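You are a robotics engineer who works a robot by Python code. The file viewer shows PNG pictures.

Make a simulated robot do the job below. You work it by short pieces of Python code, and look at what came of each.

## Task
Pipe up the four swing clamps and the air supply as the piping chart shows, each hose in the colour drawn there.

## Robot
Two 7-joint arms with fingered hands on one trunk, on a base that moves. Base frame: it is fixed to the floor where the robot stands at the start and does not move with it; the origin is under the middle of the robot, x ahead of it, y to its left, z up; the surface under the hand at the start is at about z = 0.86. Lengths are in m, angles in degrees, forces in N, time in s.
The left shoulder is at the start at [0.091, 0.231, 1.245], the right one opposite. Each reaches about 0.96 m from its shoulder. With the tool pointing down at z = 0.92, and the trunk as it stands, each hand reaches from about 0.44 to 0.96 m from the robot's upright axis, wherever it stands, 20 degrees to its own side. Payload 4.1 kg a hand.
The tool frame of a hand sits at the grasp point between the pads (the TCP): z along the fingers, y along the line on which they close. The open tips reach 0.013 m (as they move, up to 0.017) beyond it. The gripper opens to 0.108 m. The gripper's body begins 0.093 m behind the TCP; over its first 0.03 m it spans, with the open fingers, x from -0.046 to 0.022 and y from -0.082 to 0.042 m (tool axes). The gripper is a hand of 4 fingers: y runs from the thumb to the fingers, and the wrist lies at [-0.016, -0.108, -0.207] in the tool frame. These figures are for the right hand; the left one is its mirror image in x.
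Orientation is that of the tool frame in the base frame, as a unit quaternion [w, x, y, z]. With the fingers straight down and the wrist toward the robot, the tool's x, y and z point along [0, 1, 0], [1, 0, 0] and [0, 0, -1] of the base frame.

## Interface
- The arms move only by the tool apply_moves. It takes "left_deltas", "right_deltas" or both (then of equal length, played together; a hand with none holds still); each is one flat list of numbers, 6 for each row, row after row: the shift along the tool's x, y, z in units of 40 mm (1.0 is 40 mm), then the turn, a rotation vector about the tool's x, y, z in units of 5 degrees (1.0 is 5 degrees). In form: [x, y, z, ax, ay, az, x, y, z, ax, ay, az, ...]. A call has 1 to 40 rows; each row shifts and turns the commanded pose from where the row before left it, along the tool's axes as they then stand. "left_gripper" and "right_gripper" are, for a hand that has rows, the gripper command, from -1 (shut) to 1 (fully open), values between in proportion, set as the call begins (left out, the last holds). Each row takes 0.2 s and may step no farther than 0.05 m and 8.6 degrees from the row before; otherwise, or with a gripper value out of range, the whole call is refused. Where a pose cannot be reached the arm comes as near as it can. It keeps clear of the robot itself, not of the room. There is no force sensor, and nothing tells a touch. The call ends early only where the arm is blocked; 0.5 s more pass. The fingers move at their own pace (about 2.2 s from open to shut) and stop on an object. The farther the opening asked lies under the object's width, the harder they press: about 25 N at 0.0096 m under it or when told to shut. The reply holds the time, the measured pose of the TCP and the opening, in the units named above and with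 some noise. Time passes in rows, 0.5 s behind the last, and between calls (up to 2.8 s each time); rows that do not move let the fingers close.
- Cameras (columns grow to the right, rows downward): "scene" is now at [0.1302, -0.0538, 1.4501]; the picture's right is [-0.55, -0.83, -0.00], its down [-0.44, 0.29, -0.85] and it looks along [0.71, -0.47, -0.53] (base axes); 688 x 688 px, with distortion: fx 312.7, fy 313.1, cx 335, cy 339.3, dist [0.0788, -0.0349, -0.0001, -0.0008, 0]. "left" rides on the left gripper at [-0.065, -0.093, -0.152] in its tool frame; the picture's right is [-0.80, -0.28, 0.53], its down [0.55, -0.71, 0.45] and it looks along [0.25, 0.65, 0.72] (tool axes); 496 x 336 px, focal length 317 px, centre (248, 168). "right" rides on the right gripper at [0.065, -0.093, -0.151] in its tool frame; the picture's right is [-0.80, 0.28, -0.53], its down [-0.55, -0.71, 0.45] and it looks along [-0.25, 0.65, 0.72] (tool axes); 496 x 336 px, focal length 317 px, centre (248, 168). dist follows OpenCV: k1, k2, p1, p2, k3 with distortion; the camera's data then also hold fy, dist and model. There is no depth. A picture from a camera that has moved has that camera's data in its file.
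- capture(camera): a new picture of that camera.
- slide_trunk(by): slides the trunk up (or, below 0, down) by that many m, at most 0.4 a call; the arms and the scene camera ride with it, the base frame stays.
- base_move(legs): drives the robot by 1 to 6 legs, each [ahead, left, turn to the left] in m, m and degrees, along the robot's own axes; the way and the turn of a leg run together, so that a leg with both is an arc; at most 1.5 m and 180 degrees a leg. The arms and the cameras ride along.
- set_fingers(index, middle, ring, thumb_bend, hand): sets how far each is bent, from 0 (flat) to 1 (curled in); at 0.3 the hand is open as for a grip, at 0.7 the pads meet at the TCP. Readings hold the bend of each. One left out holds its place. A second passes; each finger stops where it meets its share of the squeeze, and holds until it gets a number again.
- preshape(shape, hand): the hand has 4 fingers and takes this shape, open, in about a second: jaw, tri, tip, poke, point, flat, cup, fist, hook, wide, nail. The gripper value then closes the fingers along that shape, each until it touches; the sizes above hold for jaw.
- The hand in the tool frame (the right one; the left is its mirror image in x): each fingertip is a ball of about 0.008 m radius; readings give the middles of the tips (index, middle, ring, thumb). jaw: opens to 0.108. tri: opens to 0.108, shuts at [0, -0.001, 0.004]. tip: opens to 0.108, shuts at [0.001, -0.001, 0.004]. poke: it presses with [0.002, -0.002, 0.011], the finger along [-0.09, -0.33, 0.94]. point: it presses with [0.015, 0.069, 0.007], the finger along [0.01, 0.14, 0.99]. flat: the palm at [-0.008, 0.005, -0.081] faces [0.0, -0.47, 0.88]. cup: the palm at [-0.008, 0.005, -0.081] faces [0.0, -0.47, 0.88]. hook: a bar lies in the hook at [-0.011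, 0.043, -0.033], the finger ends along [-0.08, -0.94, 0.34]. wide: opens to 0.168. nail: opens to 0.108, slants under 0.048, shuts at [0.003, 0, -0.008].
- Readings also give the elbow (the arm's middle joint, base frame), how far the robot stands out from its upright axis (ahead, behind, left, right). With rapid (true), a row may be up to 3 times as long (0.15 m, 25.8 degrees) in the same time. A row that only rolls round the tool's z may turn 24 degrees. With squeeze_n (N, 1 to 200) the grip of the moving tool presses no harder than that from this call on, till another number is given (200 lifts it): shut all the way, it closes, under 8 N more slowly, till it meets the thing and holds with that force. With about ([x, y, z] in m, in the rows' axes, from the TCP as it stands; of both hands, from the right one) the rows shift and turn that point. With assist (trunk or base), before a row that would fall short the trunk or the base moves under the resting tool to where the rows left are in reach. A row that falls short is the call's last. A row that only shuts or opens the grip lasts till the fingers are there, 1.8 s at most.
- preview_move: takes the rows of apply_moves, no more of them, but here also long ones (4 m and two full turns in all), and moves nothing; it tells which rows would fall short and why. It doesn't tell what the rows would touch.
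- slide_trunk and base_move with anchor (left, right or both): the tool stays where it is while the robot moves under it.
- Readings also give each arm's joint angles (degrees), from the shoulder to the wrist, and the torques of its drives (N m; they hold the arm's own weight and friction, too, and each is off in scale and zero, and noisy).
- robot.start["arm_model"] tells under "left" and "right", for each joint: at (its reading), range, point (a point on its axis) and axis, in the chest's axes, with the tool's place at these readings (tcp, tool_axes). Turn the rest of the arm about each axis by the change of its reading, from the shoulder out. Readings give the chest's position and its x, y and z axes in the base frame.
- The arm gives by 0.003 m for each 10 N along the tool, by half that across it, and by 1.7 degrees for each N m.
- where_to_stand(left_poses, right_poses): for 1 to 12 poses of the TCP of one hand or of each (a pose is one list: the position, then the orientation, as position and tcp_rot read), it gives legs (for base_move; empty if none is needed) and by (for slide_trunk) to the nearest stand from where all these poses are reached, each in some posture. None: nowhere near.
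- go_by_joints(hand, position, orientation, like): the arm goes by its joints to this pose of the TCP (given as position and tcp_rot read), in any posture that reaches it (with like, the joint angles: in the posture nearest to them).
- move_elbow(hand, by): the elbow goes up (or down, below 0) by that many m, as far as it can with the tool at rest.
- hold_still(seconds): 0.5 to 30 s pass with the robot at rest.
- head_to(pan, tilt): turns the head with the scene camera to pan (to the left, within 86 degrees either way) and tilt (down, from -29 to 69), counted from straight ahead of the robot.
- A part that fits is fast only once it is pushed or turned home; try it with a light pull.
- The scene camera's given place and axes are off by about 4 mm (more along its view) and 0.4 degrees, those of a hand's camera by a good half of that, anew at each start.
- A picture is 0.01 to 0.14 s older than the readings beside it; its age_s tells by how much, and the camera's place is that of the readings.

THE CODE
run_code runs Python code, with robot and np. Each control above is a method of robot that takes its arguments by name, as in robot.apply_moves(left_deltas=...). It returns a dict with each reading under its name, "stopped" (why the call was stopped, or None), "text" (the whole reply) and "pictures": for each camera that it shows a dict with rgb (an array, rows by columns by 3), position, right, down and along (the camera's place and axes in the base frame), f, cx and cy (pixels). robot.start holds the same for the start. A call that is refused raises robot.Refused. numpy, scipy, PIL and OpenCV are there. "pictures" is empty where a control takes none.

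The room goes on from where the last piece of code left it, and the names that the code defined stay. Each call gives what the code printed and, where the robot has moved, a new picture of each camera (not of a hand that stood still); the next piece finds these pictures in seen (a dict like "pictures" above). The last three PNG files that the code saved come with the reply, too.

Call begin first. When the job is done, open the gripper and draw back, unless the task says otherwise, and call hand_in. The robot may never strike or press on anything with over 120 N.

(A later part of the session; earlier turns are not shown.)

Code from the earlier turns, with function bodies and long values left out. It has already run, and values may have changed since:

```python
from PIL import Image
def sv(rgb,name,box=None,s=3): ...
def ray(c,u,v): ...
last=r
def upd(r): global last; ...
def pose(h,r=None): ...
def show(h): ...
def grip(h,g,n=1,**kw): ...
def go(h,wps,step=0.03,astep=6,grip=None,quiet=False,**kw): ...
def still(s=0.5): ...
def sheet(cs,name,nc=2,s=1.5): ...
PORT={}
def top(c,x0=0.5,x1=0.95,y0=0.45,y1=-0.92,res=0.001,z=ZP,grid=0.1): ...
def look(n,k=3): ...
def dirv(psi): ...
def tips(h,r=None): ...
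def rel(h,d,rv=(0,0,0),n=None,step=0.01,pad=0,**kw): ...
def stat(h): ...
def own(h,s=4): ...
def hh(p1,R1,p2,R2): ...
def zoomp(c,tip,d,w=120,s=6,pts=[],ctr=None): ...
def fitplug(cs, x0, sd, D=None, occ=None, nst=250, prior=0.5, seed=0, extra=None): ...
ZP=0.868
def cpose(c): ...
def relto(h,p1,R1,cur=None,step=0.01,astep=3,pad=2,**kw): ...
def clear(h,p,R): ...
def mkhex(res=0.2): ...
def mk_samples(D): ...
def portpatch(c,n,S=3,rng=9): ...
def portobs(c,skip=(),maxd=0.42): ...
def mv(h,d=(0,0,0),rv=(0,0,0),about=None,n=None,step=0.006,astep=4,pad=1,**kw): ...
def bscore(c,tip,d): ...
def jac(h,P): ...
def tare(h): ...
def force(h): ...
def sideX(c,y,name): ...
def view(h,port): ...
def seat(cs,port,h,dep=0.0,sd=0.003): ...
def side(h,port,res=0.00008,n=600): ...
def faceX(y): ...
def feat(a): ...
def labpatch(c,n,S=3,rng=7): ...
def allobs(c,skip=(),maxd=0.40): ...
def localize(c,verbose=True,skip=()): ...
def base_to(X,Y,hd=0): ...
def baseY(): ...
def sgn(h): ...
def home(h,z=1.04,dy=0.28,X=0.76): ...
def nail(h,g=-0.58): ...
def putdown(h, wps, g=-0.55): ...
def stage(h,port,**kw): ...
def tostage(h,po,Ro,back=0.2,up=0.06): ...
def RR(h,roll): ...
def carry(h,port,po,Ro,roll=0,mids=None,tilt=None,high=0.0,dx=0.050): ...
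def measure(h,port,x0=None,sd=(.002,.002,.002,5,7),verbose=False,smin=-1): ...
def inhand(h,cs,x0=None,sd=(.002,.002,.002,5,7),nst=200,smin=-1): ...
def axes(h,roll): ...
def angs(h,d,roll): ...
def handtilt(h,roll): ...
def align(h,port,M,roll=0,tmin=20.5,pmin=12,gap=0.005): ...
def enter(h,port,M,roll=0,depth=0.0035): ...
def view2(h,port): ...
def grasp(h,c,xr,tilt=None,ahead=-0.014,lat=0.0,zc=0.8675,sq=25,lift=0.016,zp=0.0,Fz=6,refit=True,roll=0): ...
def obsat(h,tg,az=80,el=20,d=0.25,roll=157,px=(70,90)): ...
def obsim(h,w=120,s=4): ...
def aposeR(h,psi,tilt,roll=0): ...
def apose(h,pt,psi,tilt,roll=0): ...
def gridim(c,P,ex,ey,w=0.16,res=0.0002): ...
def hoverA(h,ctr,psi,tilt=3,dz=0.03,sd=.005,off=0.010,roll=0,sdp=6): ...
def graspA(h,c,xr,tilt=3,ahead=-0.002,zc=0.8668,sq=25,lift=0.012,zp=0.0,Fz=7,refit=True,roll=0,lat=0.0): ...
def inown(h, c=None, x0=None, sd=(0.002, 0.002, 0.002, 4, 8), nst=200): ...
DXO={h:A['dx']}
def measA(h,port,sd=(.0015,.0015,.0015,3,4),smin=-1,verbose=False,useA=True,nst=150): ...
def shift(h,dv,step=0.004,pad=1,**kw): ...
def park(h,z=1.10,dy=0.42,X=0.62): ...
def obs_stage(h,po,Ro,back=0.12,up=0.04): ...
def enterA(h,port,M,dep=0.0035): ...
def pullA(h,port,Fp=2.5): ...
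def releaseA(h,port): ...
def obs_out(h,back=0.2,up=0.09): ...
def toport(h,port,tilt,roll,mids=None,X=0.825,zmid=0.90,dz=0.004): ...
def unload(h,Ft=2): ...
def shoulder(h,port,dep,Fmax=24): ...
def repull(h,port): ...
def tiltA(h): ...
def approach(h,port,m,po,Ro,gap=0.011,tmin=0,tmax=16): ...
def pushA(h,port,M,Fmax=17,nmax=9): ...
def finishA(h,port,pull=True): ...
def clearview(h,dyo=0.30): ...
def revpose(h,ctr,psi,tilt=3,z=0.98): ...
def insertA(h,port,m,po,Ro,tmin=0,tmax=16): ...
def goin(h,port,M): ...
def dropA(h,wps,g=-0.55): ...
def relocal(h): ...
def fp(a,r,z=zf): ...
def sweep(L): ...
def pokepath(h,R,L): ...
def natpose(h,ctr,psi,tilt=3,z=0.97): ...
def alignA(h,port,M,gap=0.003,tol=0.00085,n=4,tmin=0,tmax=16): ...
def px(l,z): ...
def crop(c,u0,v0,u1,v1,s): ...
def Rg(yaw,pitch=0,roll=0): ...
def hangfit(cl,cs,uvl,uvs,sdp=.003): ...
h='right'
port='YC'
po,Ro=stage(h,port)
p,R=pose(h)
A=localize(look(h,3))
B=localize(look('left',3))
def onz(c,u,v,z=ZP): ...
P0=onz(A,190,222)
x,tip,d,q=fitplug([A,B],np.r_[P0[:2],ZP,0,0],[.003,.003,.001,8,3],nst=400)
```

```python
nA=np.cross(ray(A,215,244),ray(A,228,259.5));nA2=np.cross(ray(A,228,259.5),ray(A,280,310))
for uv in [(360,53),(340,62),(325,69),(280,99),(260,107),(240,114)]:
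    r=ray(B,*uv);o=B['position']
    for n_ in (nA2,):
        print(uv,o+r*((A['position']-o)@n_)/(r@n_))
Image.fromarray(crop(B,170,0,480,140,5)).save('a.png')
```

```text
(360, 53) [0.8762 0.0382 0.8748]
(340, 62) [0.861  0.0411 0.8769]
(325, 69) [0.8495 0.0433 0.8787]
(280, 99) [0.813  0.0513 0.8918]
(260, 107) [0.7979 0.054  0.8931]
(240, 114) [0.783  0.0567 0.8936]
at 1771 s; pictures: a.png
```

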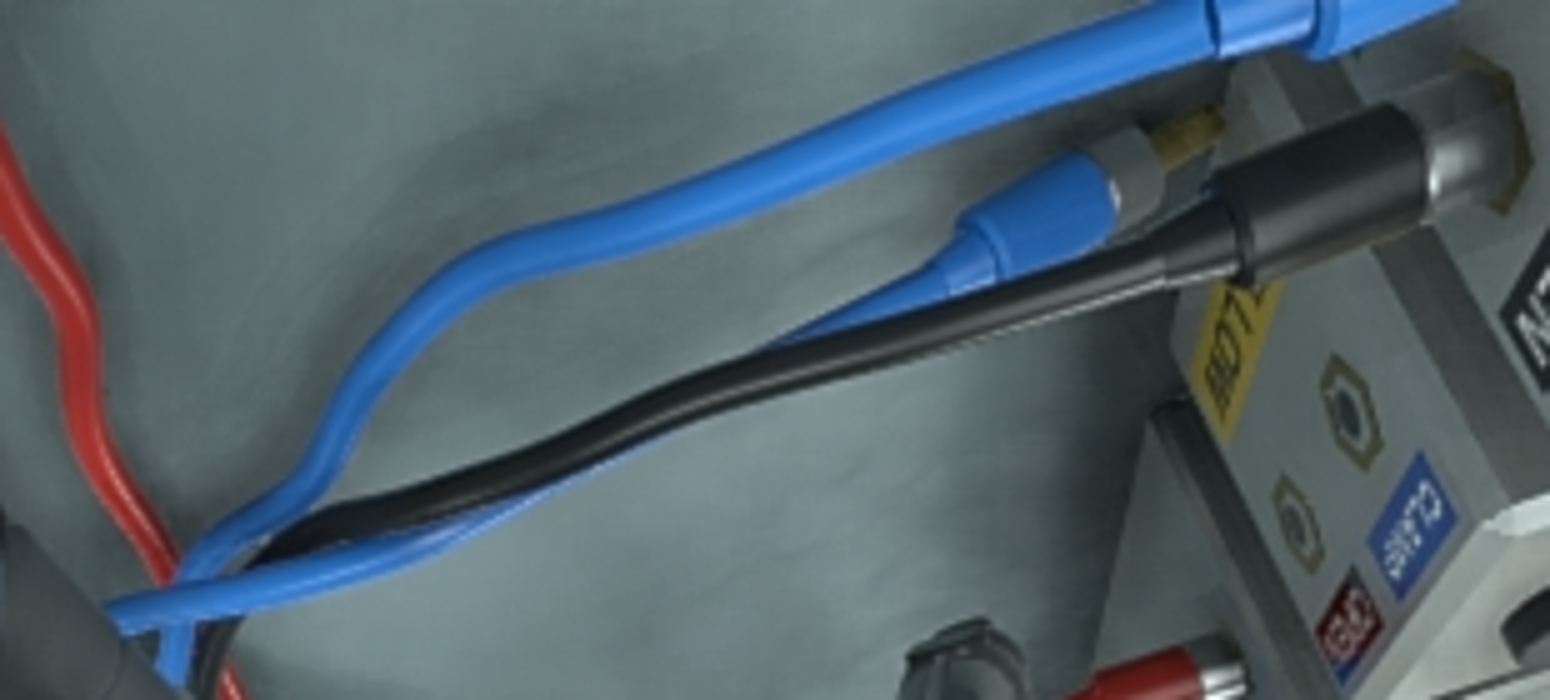

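```python
grip(h,-0.72,2,squeeze_n=5)
Ht=np.array([0.846,0.0440,0.879])
p,R=apose(h,Ht+[0,0,0.03],-8,6,17);go(h,[(p,R)],step=0.01);still()
A=localize(look(h,2));tare(h)
p,R=apose(h,Ht,-8,6,17);relto(h,p,R,cpose(A),step=0.008);print(force(h));stat(h)
im1=own(h,3)
grip(h,-1,4,squeeze_n=6);stat(h);im2=own(h,3)
sheet([im1,im2],'a.png')
```

```text
right w 0.0138 [0.0019, 0.0163, -0.007] [0.0011, -0.0165, -0.0084] [0.71, 0.93, 0.95, 0.29]
right p [0.8447 0.048  0.9023] x [ 0.98  -0.174  0.096] y [-0.14  -0.947 -0.29 ] z [ 0.141  0.271 -0.952] w 0.0137 q [85.4, 35.2, -90.0, 65.9, -97.1, 88.3, -30.1] elb [ 0.614 -0.154  1.235]
right no landmarks
[-1.4  1.  -2.4]
[0.8422 0.0449 0.8715] idx [0.8409 0.0272 0.8736] th [0.8436 0.0578 0.885 ] w 0.0157 [0.0019, 0.0163, -0.007] [0.0005, -0.0163, -0.0091] [23.7  6.4  7.4 -1.9  0.9  0.2 -0.3]
right w 0.0 [0.0048, 0.0077, -0.0058] [0.0016, -0.0077, -0.0064] [0.73, 0.97, 0.99, 0.24]
[0.8418 0.0452 0.8711] idx [0.8447 0.0355 0.8748] th [0.8435 0.0504 0.8796] w 0.0 [0.0048, 0.0077, -0.0058] [0.0016, -0.0077, -0.0064] [25.   8.8  7.1 -2.1  0.5 -0.1 -0.1]
at 1777 s; pictures: scene, right, a.png
```

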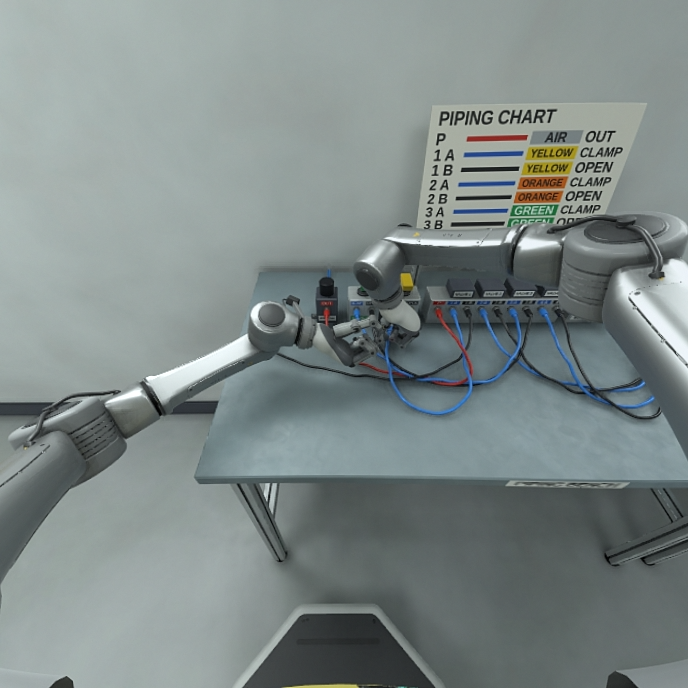

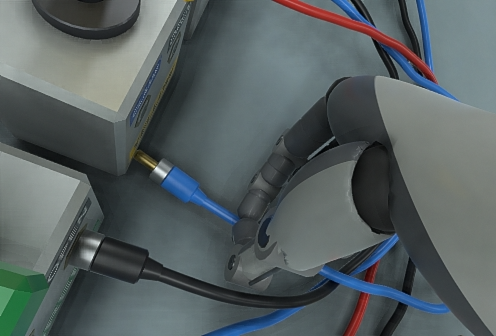

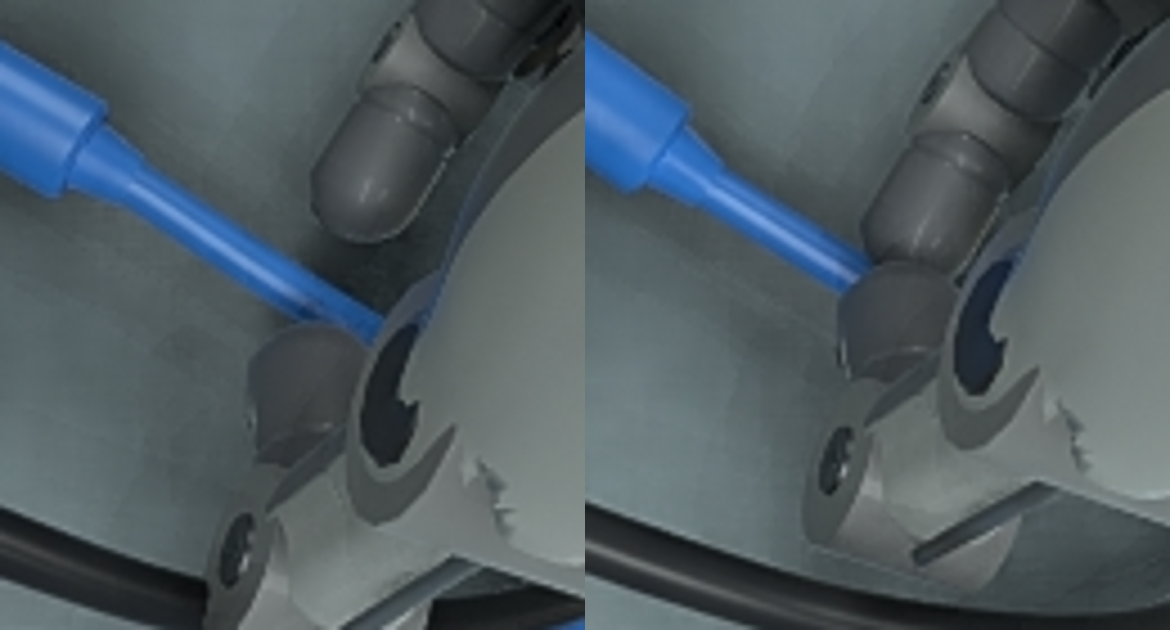

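```python
grip(h,-0.70,2,squeeze_n=5)
A=look(h,2);tare(h)
Ht=np.array([0.850,0.0445,0.8695])
p,R=apose(h,Ht,-8,6,7);relto(h,p,R,step=0.005,astep=3);F=force(h);print(F);stat(h)
for i in range(3):
    if F[2]<-5: break
    rel(h,[0,0,-0.0013],pad=2);F=force(h);print('F',F,sum(tips(h))/2)
im1=own(h,3)
grip(h,-1,4,squeeze_n=6);stat(h);im2=own(h,3)
sheet([im1,im2],'a.png')
```

```text
right w 0.0195 [0.0024, 0.017, -0.0081] [0.0009, -0.0184, -0.0089] [0.71, 0.93, 0.95, 0.3]
[ 0.  -0.6 -3.6]
[0.848  0.0436 0.8624] idx [0.8473 0.0263 0.8682] th [0.8503 0.0583 0.8728] w 0.0171 [0.0026, 0.0163, -0.0077] [0.0012, -0.0161, -0.0083] [25.2  7.2  6.2 -2.   0.7 -0.1 -0.2]
F [ 0.6  0.2 -7.7] [0.8487 0.043  0.8708]
right w 0.0017 [0.004, 0.0068, -0.0082] [0.0015, -0.0122, -0.0081] [0.74, 0.99, 1.0, 0.26]
[0.8502 0.0445 0.8604] idx [0.8521 0.0363 0.8681] th [0.8523 0.0554 0.8701] w 0.0017 [0.004, 0.0068, -0.0082] [0.0015, -0.0122, -0.0081] [24.   7.   5.9 -1.1  1.  -0.2 -0.2]
at 1784 s; pictures: scene, right, a.png
```

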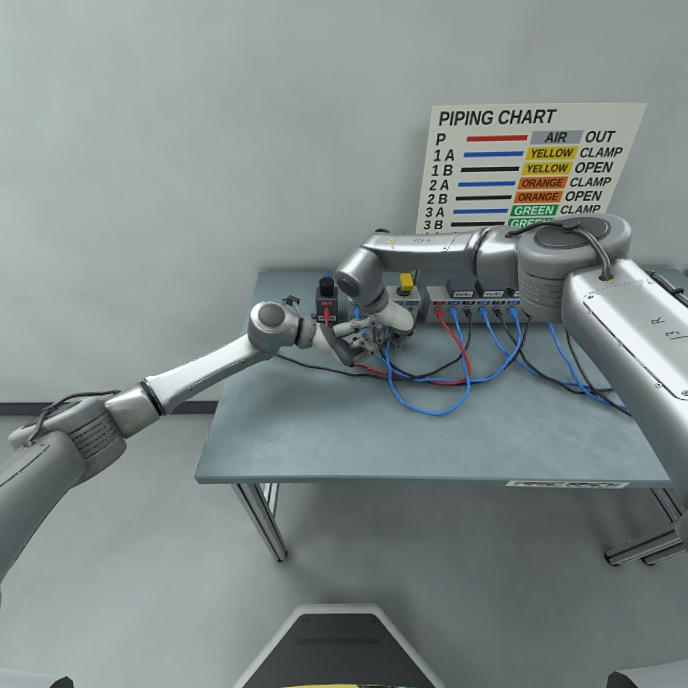

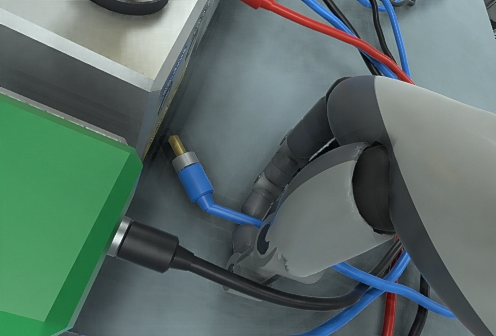

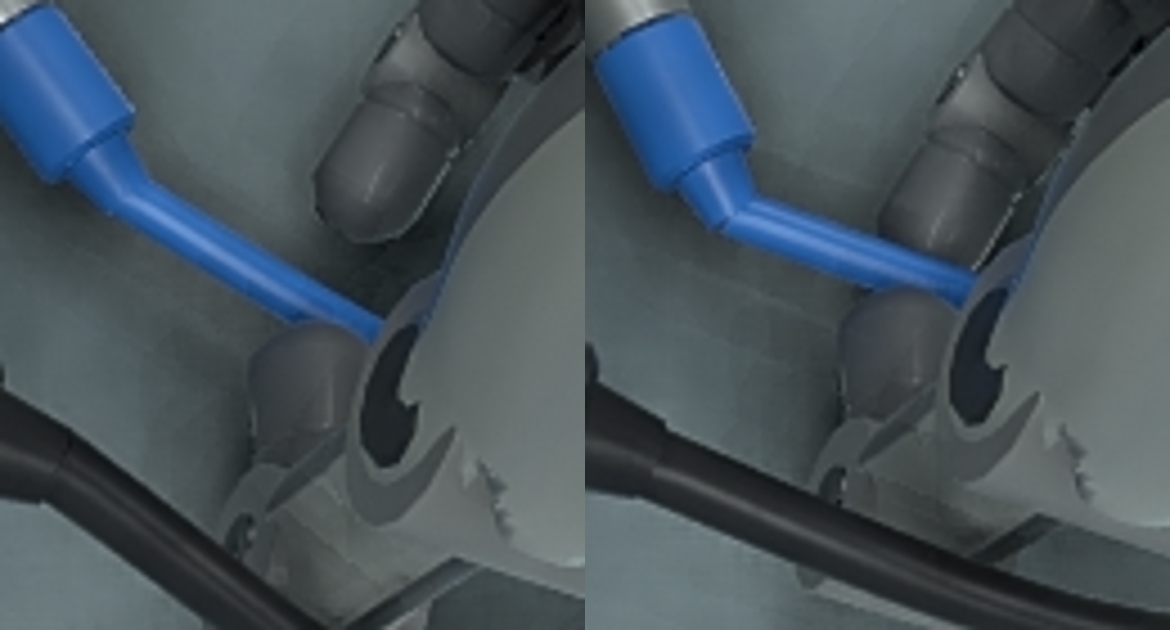

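```python
go(h,[apose(h,[0.845,0.02,0.873],-5,6,6),apose(h,[0.825,0.0,0.876],0,6,3),apose(h,[0.795,-0.005,0.876],0,6,0)],step=0.008);still();stat(h)
cs=look('scene');Image.fromarray(top(cs)).save('b.png')
```

```text
right p [ 0.7923 -0.0044  0.8668] x [0.994 0.002 0.108] y [ 0.002 -1.     0.004] z [ 0.108 -0.004 -0.994] w 0.0009 q [86.6, 35.1, -99.7, 77.4, -105.3, 93.9, -26.0] elb [ 0.614 -0.154  1.236]
[ 0.7925 -0.0043  0.8665] idx [ 0.7955 -0.0112  0.8737] th [0.7931 0.0079 0.8747] w 0.0009 [0.0038, 0.0069, -0.0068] [0.0015, -0.0122, -0.0081] [24.4  8.1  7.  -1.8  0.5  0.5 -0.1]
at 1787 s; pictures: scene, right, b.png
```

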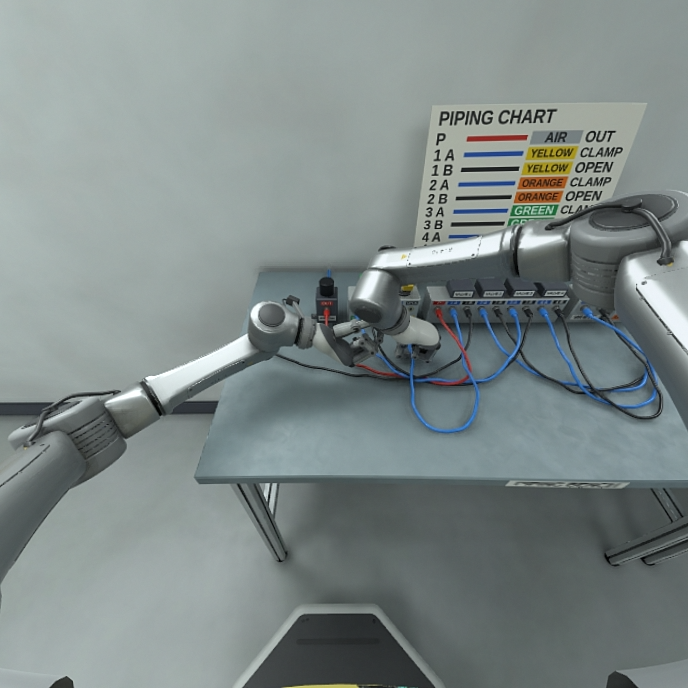

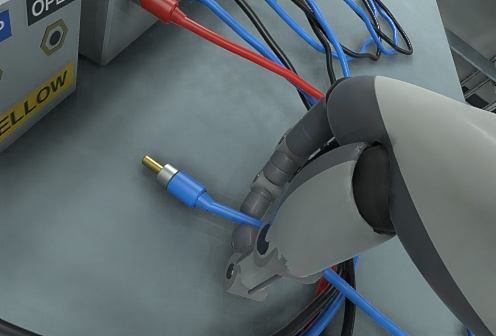

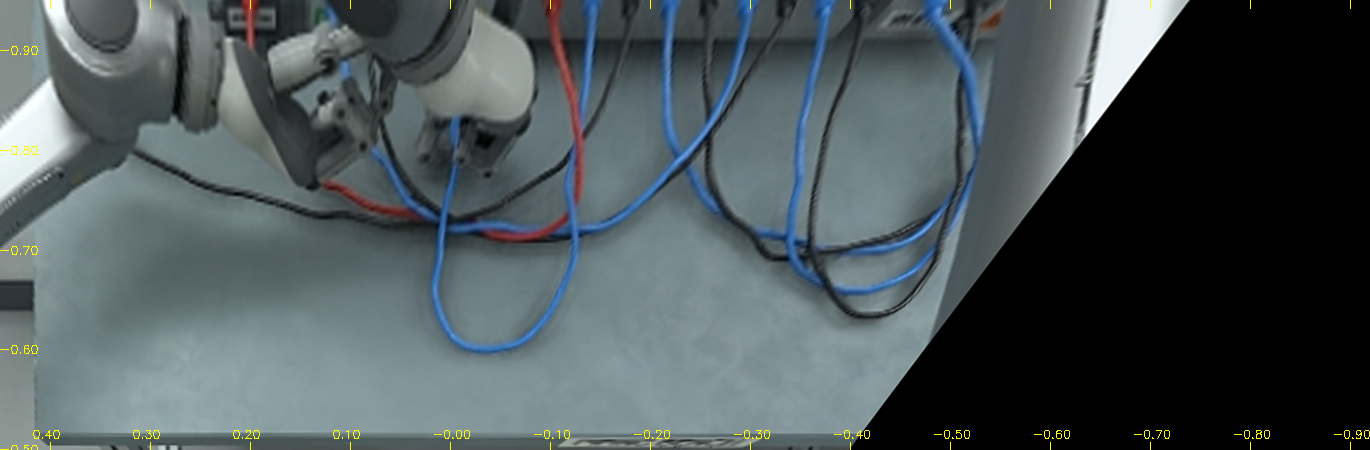

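```python
go(h,[apose(h,[0.80,-0.018,0.8715],0,6,0)],step=0.006)
grip(h,-0.58,3,squeeze_n=5)
go(h,[apose(h,[0.815,-0.016,0.90],0,8,3)],step=0.008);still()
A=look(h,3);sv(A['rgb'],'a.png',s=2)
```

```text
right p [ 0.7954 -0.0195  0.862 ] x [0.994 0.002 0.106] y [ 0.002 -1.     0.005] z [ 0.107 -0.005 -0.994] w 0.0008 q [86.0, 36.3, -100.1, 76.8, -105.9, 92.8, -27.5] elb [ 0.613 -0.164  1.238]
right w 0.0231 [0.0028, 0.0188, -0.0078] [-0.0001, -0.0197, -0.009] [0.7, 0.93, 0.95, 0.28]
right p [ 0.8155 -0.0169  0.8917] x [ 0.991 -0.005  0.131] y [ 0.001 -0.999 -0.049] z [ 0.131  0.048 -0.99 ] w 0.0231 q [87.8, 38.5, -98.1, 76.5, -104.7, 91.7, -29.6] elb [ 0.61  -0.171  1.251]
at 1792 s; pictures: scene, right, a.png
```

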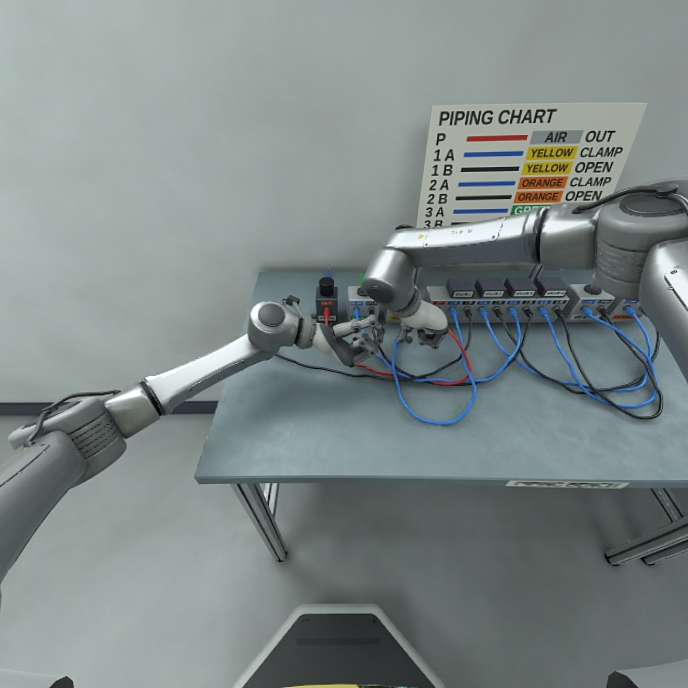

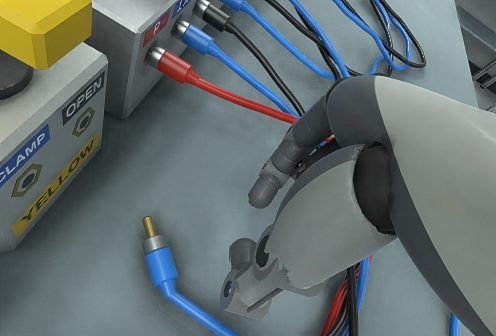

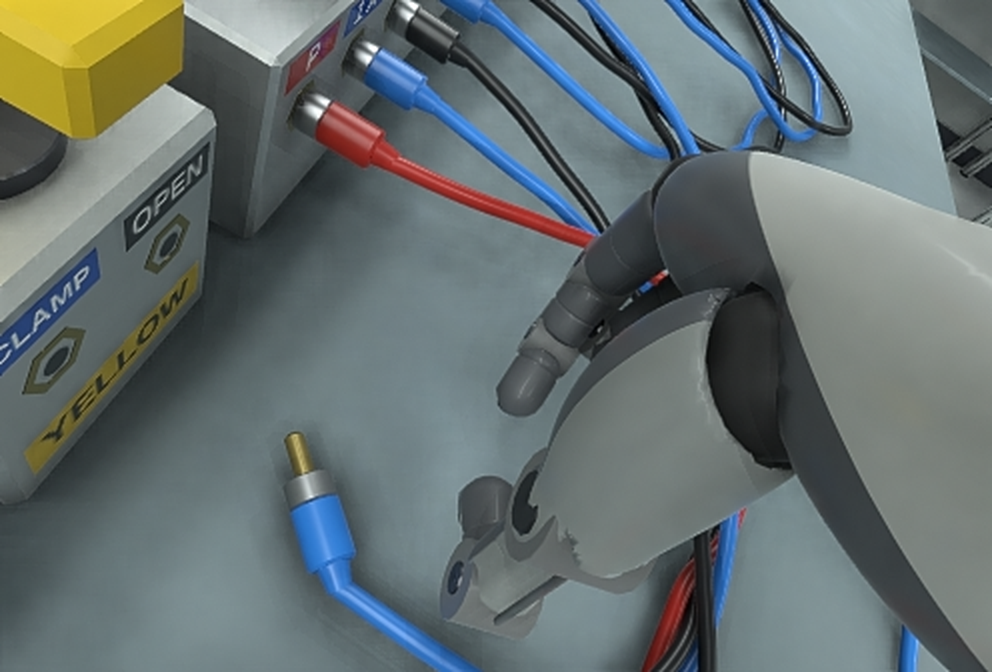

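```python
A=localize(A)
P0=onz(A,161,268);P1=onz(A,147,218);ps=np.degrees(np.arctan2(*(P1-P0)[[1,0]]));print(P0,ps)
x,tip,d,q=fitplug([A],np.r_[P0[:2],ZP,ps,0],[.003,.003,0,6,0],nst=300);print(x,tip,q)
Image.fromarray(zoomp(A,tip,d,120,4,ctr=x[:3])).save('a.png')
print(hh(*pose('left'),*apose(h,[x[0],x[1],0.869],x[3],8)),hh(*pose('left'),*pose('right')))
```

```text
right [('YC', 0.95, 0.4), ('YO', 0.94, 0.4), ('LP', 0.83, 0.1), ('LYO', 0.94, 0.2), ('NYl', 0.94, 0.1), ('NYr', 0.94, 0.3)] [ 0.5 -2.4  0.7 -0.3 -2.2 -1.7]
[0.8495 0.0176 0.868 ] -46.91736701828908
[  0.8494   0.0171   0.868  -45.2483   0.    ] [ 0.8716 -0.0053  0.868 ] [np.float64(0.4)]
0.027 0.016
at 1792 s; pictures: a.png
```

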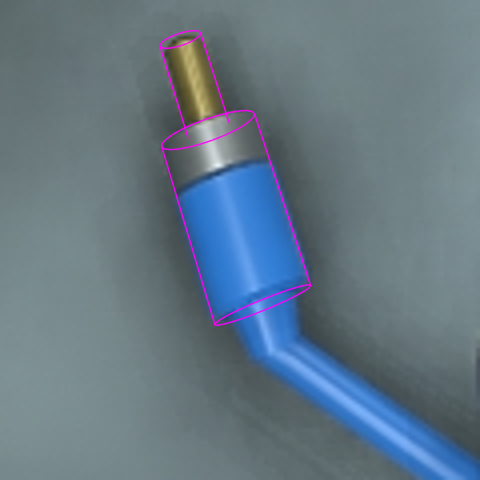

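```python
obs_stage(h,po,Ro,back=0.10,up=0.04)
go(h,[apose(h,[0.825,-0.02,0.94],5,10,5)],step=0.02)
upd(robot.preshape(shape='poke',hand=h));print(last['right_fingertips'])
```

```text
right p [ 0.8237 -0.0204  0.932 ] x [0.982 0.063 0.176] y [ 0.08  -0.993 -0.088] z [ 0.169  0.101 -0.98 ] w 0.0231 q [90.7, 43.2, -96.6, 81.6, -105.4, 89.8, -32.1] elb [ 0.6   -0.195  1.282]
[[0.0028, 0.0058, 0.0056], [-0.01, -0.0027, -0.0489], [-0.0277, -0.0084, -0.0538], [0.0062, 0.0004, -0.0411]]
at 1796 s; pictures: scene, right, left
```

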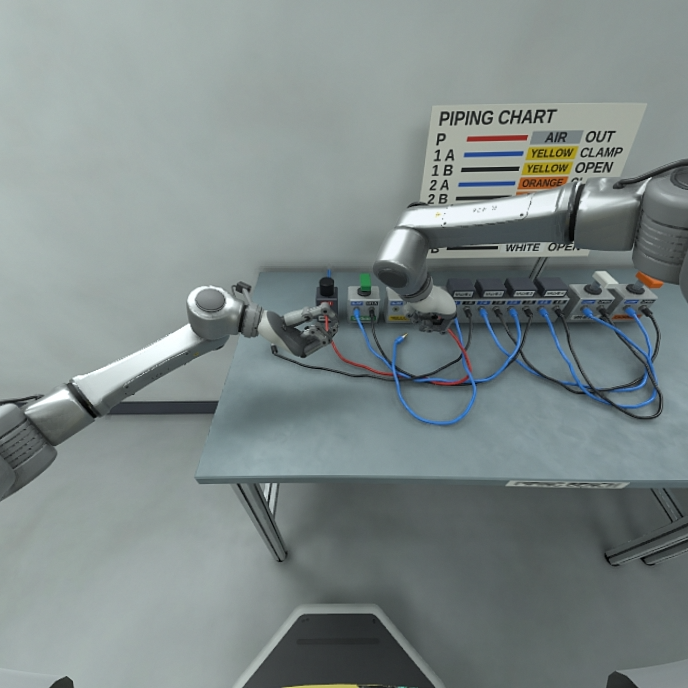

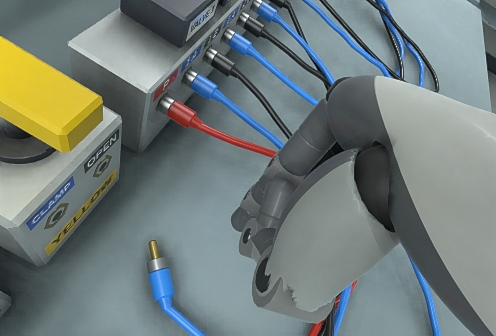

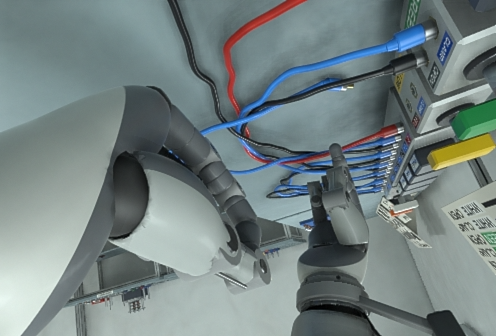

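```python
Hh=tip-d*0.050;L=[(Hh+dirv(a)*0.0435)[:2] for a in (-72,-58,-46,-34,-22,-11)];print(L)
Rp=aposeR(h,5,16,8)
pokepath(h,Rp,L)
go(h,[apose(h,[0.83,0.005,0.935],0,10,3)],step=0.015)
nail(h);A=localize(look(h,3));sv(A['rgb'],'a.png',s=2)
```

```text
[array([ 0.8499, -0.0112]), array([ 0.8595, -0.0067]), array([ 0.8666, -0.0011]), array([0.8725, 0.0059]), array([0.8768, 0.0139]), array([0.8791, 0.0219])]
[-1.3 -0.2  1.5] [ 0.849  -0.0069  0.8733]
[-0.9  0.4  1.1] [0.8781 0.0273 0.8745]
right p [0.8295 0.0048 0.9259] x [ 0.984 -0.008  0.178] y [ 0.002 -0.999 -0.053] z [ 0.179  0.053 -0.983] w 0.0 q [90.4, 37.3, -96.2, 75.7, -104.7, 93.7, -28.9] elb [ 0.614 -0.156  1.269]
right w 0.023 [0.0018, 0.0196, -0.0068] [0.0001, -0.0203, -0.0092] [0.7, 0.93, 0.95, 0.3]
right [('YC', 0.92, 0.3), ('YO', 0.9, 0.2), ('LP', 0.86, 0.2), ('L1A', 0.8, 0.2), ('L1B', 0.84, 0.3), ('LYC', 0.87, 0.5), ('LYO', 0.83, 0.5), ('NYl', 0.9, 0.1), ('NYr', 0.87, 0.3)] [-0.4 -0.5  1.3 -1.1 -2.7 -1.5]
at 1808 s; pictures: scene, right, a.png
```

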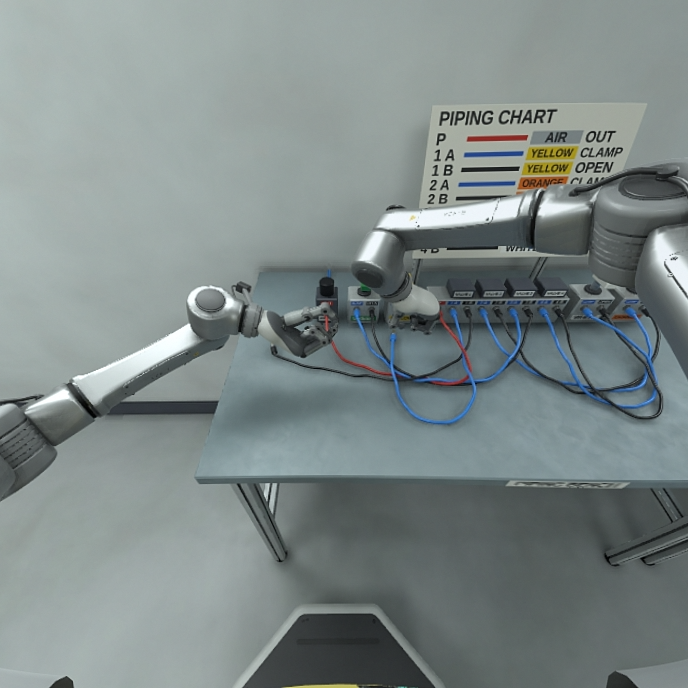

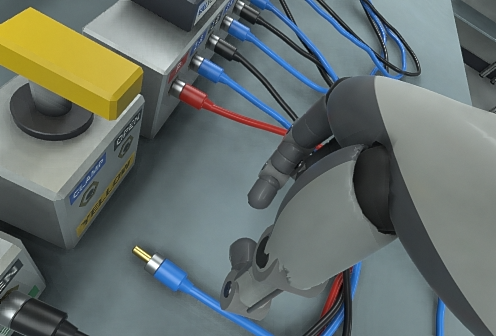

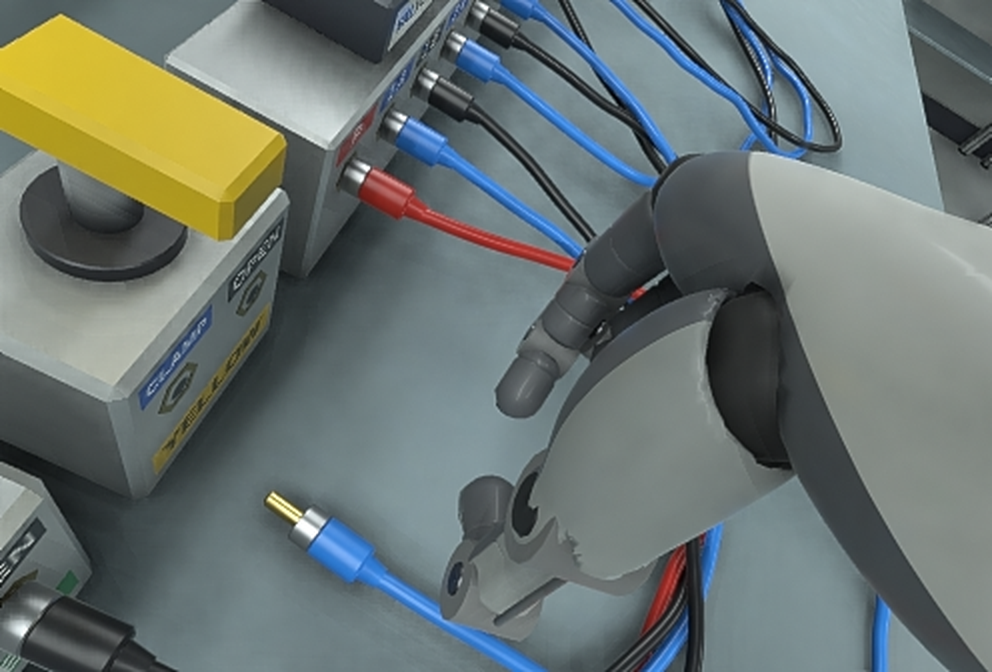

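```python
P0=onz(A,171,274);P1=onz(A,134,249);ps=np.degrees(np.arctan2(*(P1-P0)[[1,0]]));print(P0,ps)
x,tip,d,q=fitplug([A],np.r_[P0[:2],ZP,ps,0],[.003,.003,0,6,0],nst=300);print(x,tip,q)
grip(h,-0.62,1,squeeze_n=5)
p,R=apose(h,[x[0]-0.002,x[1]-0.008,0.905],x[3],9,4);go(h,[(p,R)],step=0.015);still()
c=look(h,3);xr,tip,d,q=fitplug([c],x,[.003,.003,0,4,0],nst=200);print(xr,q)
Image.fromarray(zoomp(c,tip,d,200,4,tips(h))).save('a.png')
```

```text
[0.8557 0.0303 0.868 ] -8.922938621479659
[  0.856    0.031    0.868  -10.2123   0.    ] [0.887  0.0254 0.868 ] [np.float64(0.42)]
right w 0.0204 [0.0019, 0.0172, -0.008] [0.0016, -0.0165, -0.0097] [0.71, 0.94, 0.95, 0.31]
right p [0.8517 0.0227 0.8951] x [ 0.97  -0.186  0.154] y [-0.178 -0.982 -0.064] z [ 0.163  0.035 -0.986] w 0.0191 q [87.5, 29.5, -95.2, 60.2, -101.7, 95.6, -27.9] elb [ 0.623 -0.118  1.231]
[  0.8542   0.0315   0.868  -11.8743   0.    ] [np.float64(0.29)]
at 1810 s; pictures: scene, right, a.png
```

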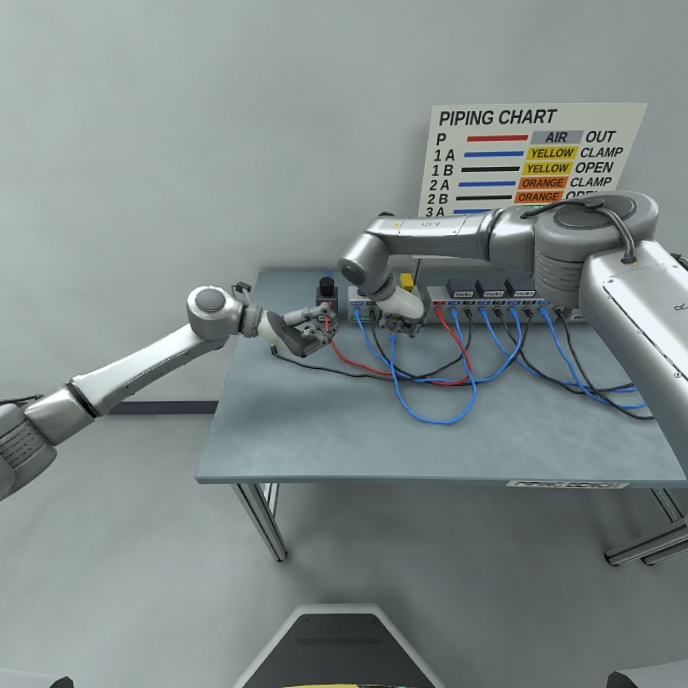

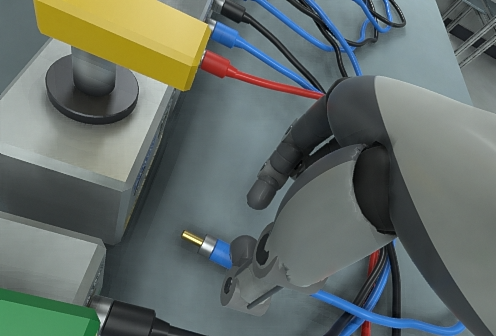

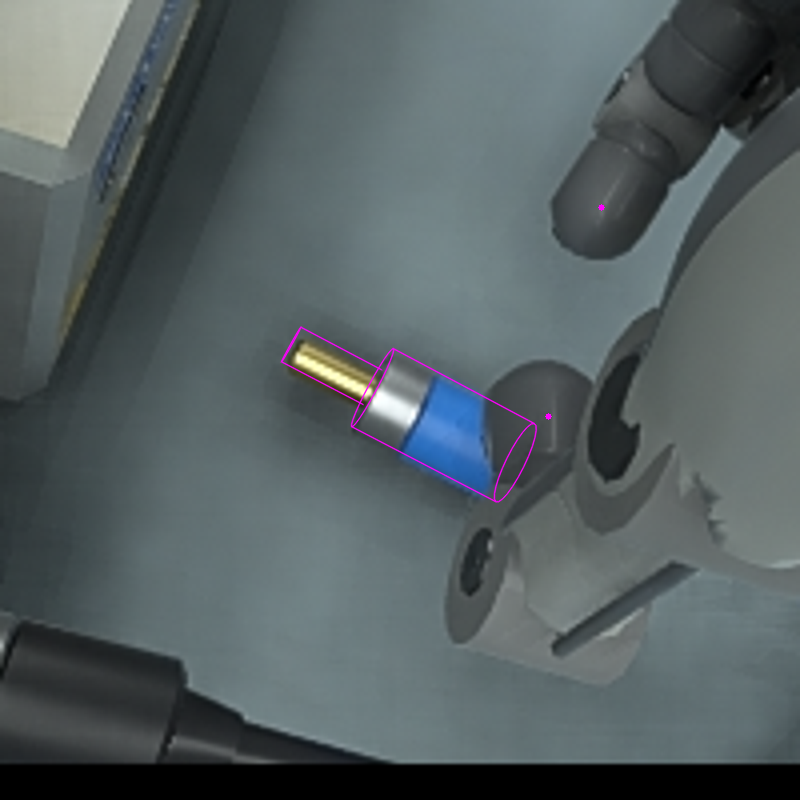

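```python
xr[3]=-9.5
ims=graspA(h,c,xr,tilt=9,sq=14,lift=0,ahead=-0.001,Fz=10,refit=False)
sheet(ims,'b.png')
if last[h+'_grip_width']>0.008:
    go(h,[apose(h,[0.85,0.018,0.882],-6,9,5),apose(h,[0.852,0.019,0.912],0,12,20)],step=0.012,astep=6,quiet=True)
    A=localize(look(h,2));DXO[h]=A.get('dx',np.zeros(6));m=inown(h,A)
    M=approach(h,port,m,po,Ro,tmin=11.5,tmax=16)
    M=alignA(h,port,M,tmin=11.5,tmax=16,n=3);sv(M[3],'a.png',s=1.2)
    e=M[1]-PORT[port]
    if np.abs(e[1:]).max()<0.0012 and last[h+'_grip_width']>0.008 and abs(M[0][4])<9: M=goin(h,port,M)
```

```text
F [ 0.1 -0.1 -3.7] [0.853  0.0304 0.8689]
F [ 0.6 -0.4 -6.2] [0.8533 0.0311 0.8685]
F [-0.9  1.3 -8.5] [0.8527 0.0318 0.8687]
F [  1.3   1.2 -11.1] [0.8536 0.0312 0.8688]
right w 0.0143 [0.0026, 0.0133, -0.0088] [0.0008, -0.0123, -0.0102] [0.72, 0.97, 0.98, 0.31]
[0.8526 0.0302 0.8572] idx [0.8516 0.0182 0.8657] th [0.8553 0.0422 0.8676] w 0.0142 [0.0024, 0.0121, -0.0082] [0.0023, -0.0122, -0.0102] [21.8  7.2  5.3 -1.3  0.8 -0.3 -0.3]
right [('YC', 0.87, 0.1), ('YO', 0.86, 0.1), ('LGO', 0.86, 0.3), ('LYC', 0.84, 0.3), ('LYO', 0.87, 0.6), ('NYl', 0.85, 0.2), ('NYr', 0.82, 0.5)] [-1.2 -1.1 -0.2 -0.5 -0.   1.1]
t 1818.2 w 0.0115 psi -2.9 pit 5.3 [0.4] s 0.0320 axis off(tool) [-0.   0.2  0. ] rel pitch -6.0 yaw 1.0
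t 1823.3 w 0.0103 ERR [-12.6  -3.3   6. ] psi -5.7 pit 14.1 [0.37 0.27] s 0.0313 off [-0.1  0.7 -0.5] rel p 4.0 y 2.8 lm 7
t 1825.3 w 0.0095 ERR [-4.5  0.2 -0.1] psi -2.1 pit 15.5 [0.33 0.34] s 0.0307 off [-0.   0.8  0.3] rel p 5.2 y 3.1 lm 4
tilt 11.6
at 1826 s; pictures: scene, right, left, b.png, a.png
```

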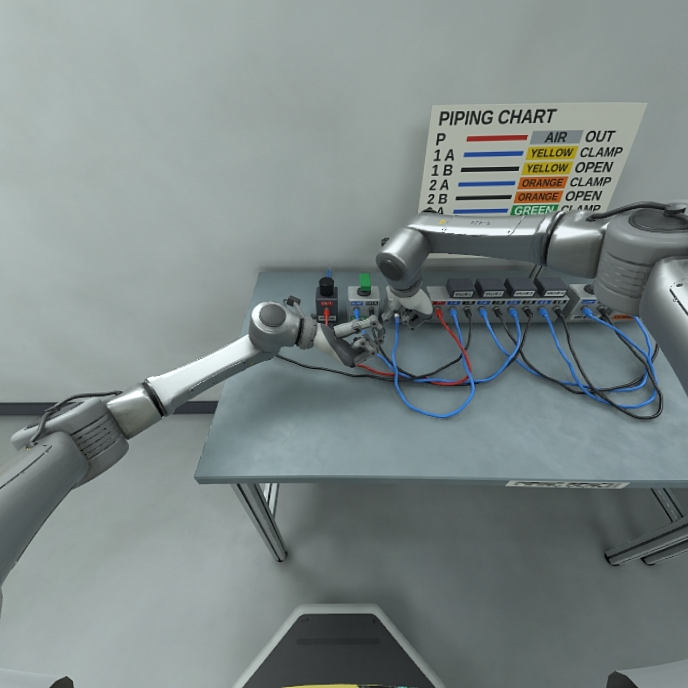

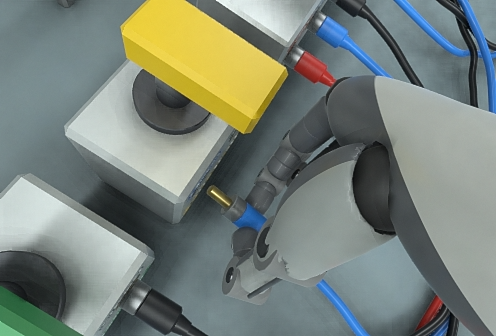

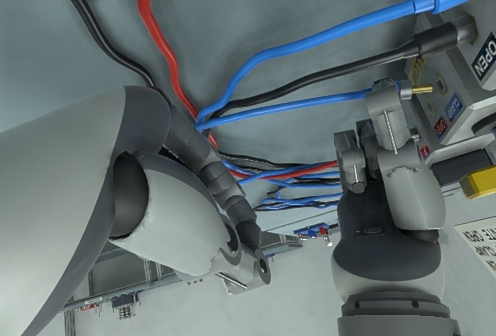

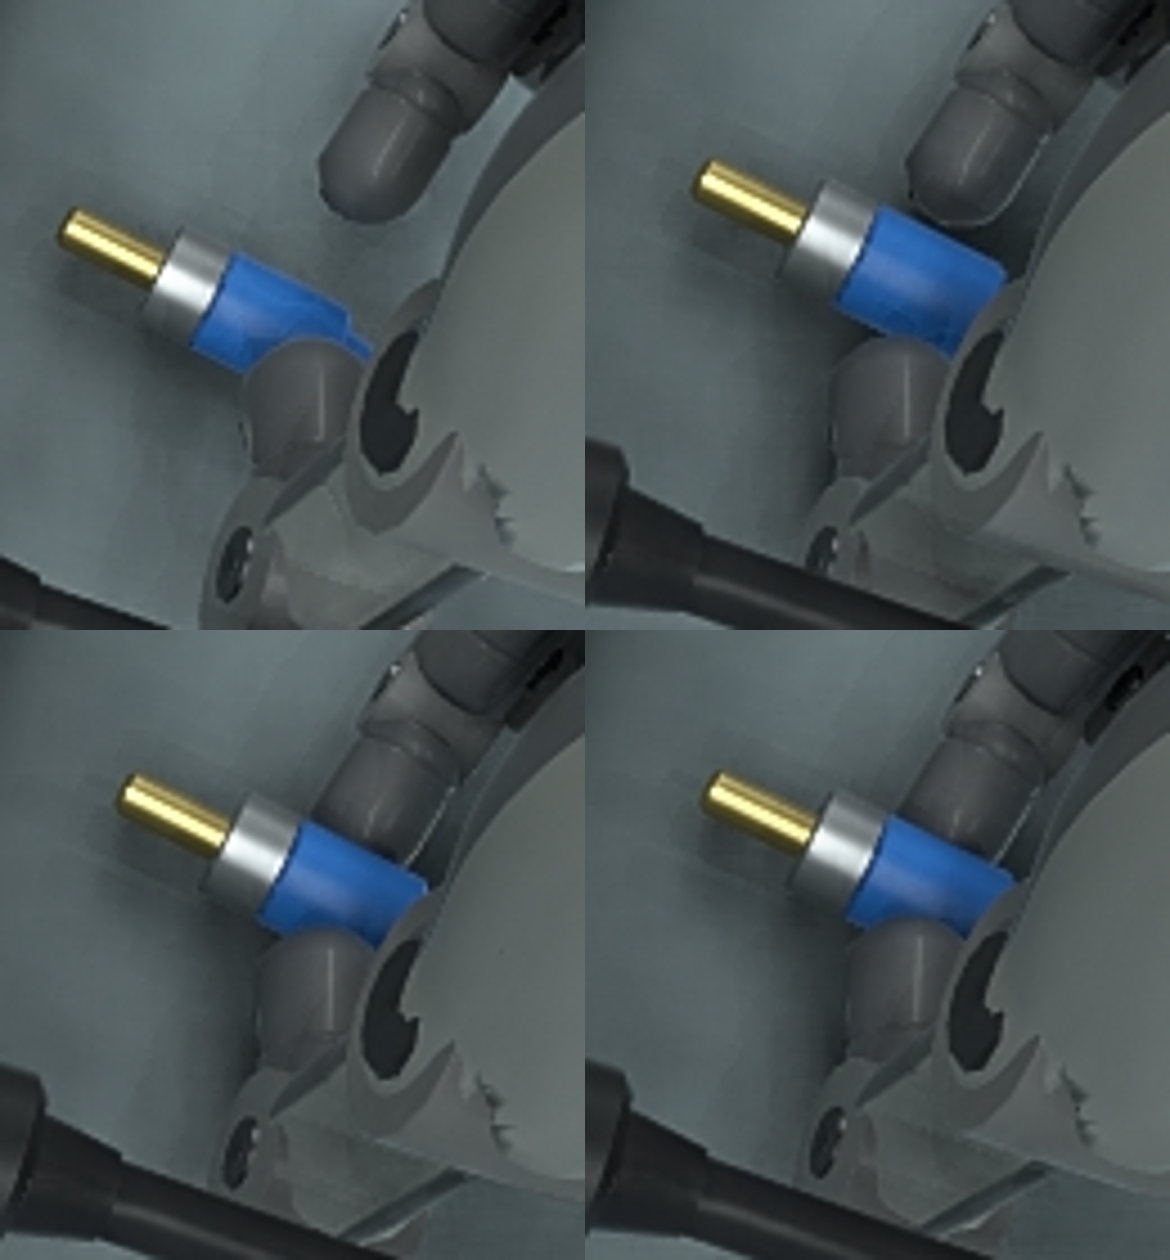

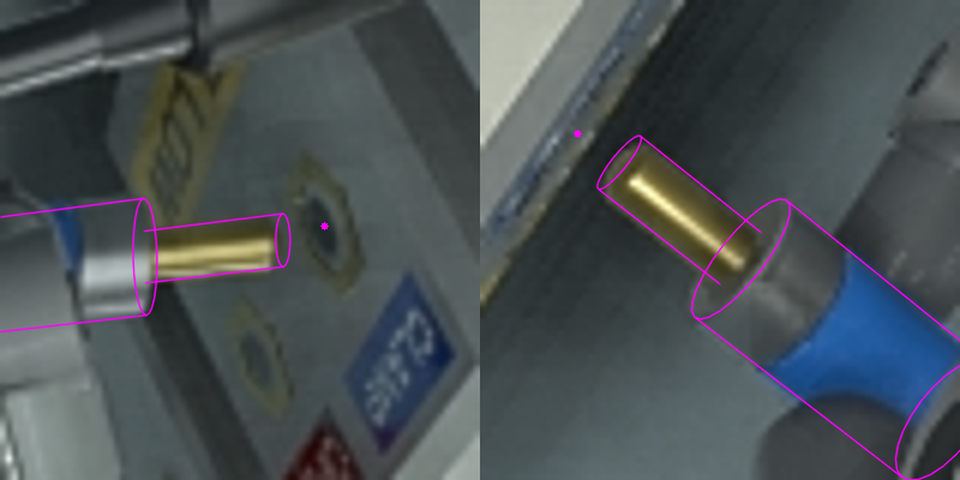

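```python
M=measA(h,port,nst=150,sd=(.001,.001,.0015,3,5));ims=[M[3]]
e=M[1]-PORT[port]
if np.abs(e[1:]).max()>0.001:
    mv(h,(PORT[port]+[-0.003,0,0]-M[1])*0.75,np.zeros(3),about=M[1],step=0.004,pad=2);M=measA(h,port,nst=60,sd=(.001,.001,.001,2,3));ims.append(M[3])
e=M[1]-PORT[port]
if np.abs(e[1:]).max()<0.0012:
    M,F=enterA(h,port,M,dep=0.003);ims.append(M[3])
    if F[0]<5 and M[1][0]-PORT[port][0]>0.001:
        lev=M[2]*0.031;lev[0]=0.0025;print(lev)
        shift(h,lev*[1,.8,.9],step=0.003,pad=1,squeeze_n=12);print(force(h))
        M=measA(h,port,nst=100,smin=0,sd=(.0015,.0015,.002,3,7));ims.append(M[3])
sheet(ims[-3:],'a.png',1,1.0)
```

```text
t 1825.3 w 0.0095 ERR [-4.6  0.1  0.1] psi -2.4 pit 16.9 [0.32 0.35] s 0.0307 off [0.  1.  0.8] rel p 6.6 y 2.8 lm 4
enter F [ 1.9 -0.2 -0.7] [6.7 0.3 0.8]
t 1827.3 w 0.0099 ERR [ 2.6 -0.   1. ] psi -3.1 pit 17.9 [0.32 0.3 ] s 0.0313 off [0.  0.5 0.4] rel p 7.9 y 3.0 lm 2
[ 0.0025 -0.0016  0.0095]
[4.2 0.6 0.3]
t 1828.8 w 0.0093 ERR [ 5.  -0.7  0.6] psi -1.3 pit 4.3 [0.34 0.37] s 0.0308 off [-0.3  1.2  1.4] rel p -5.3 y 6.2 lm 1
at 1829 s; pictures: scene, right, a.png
```

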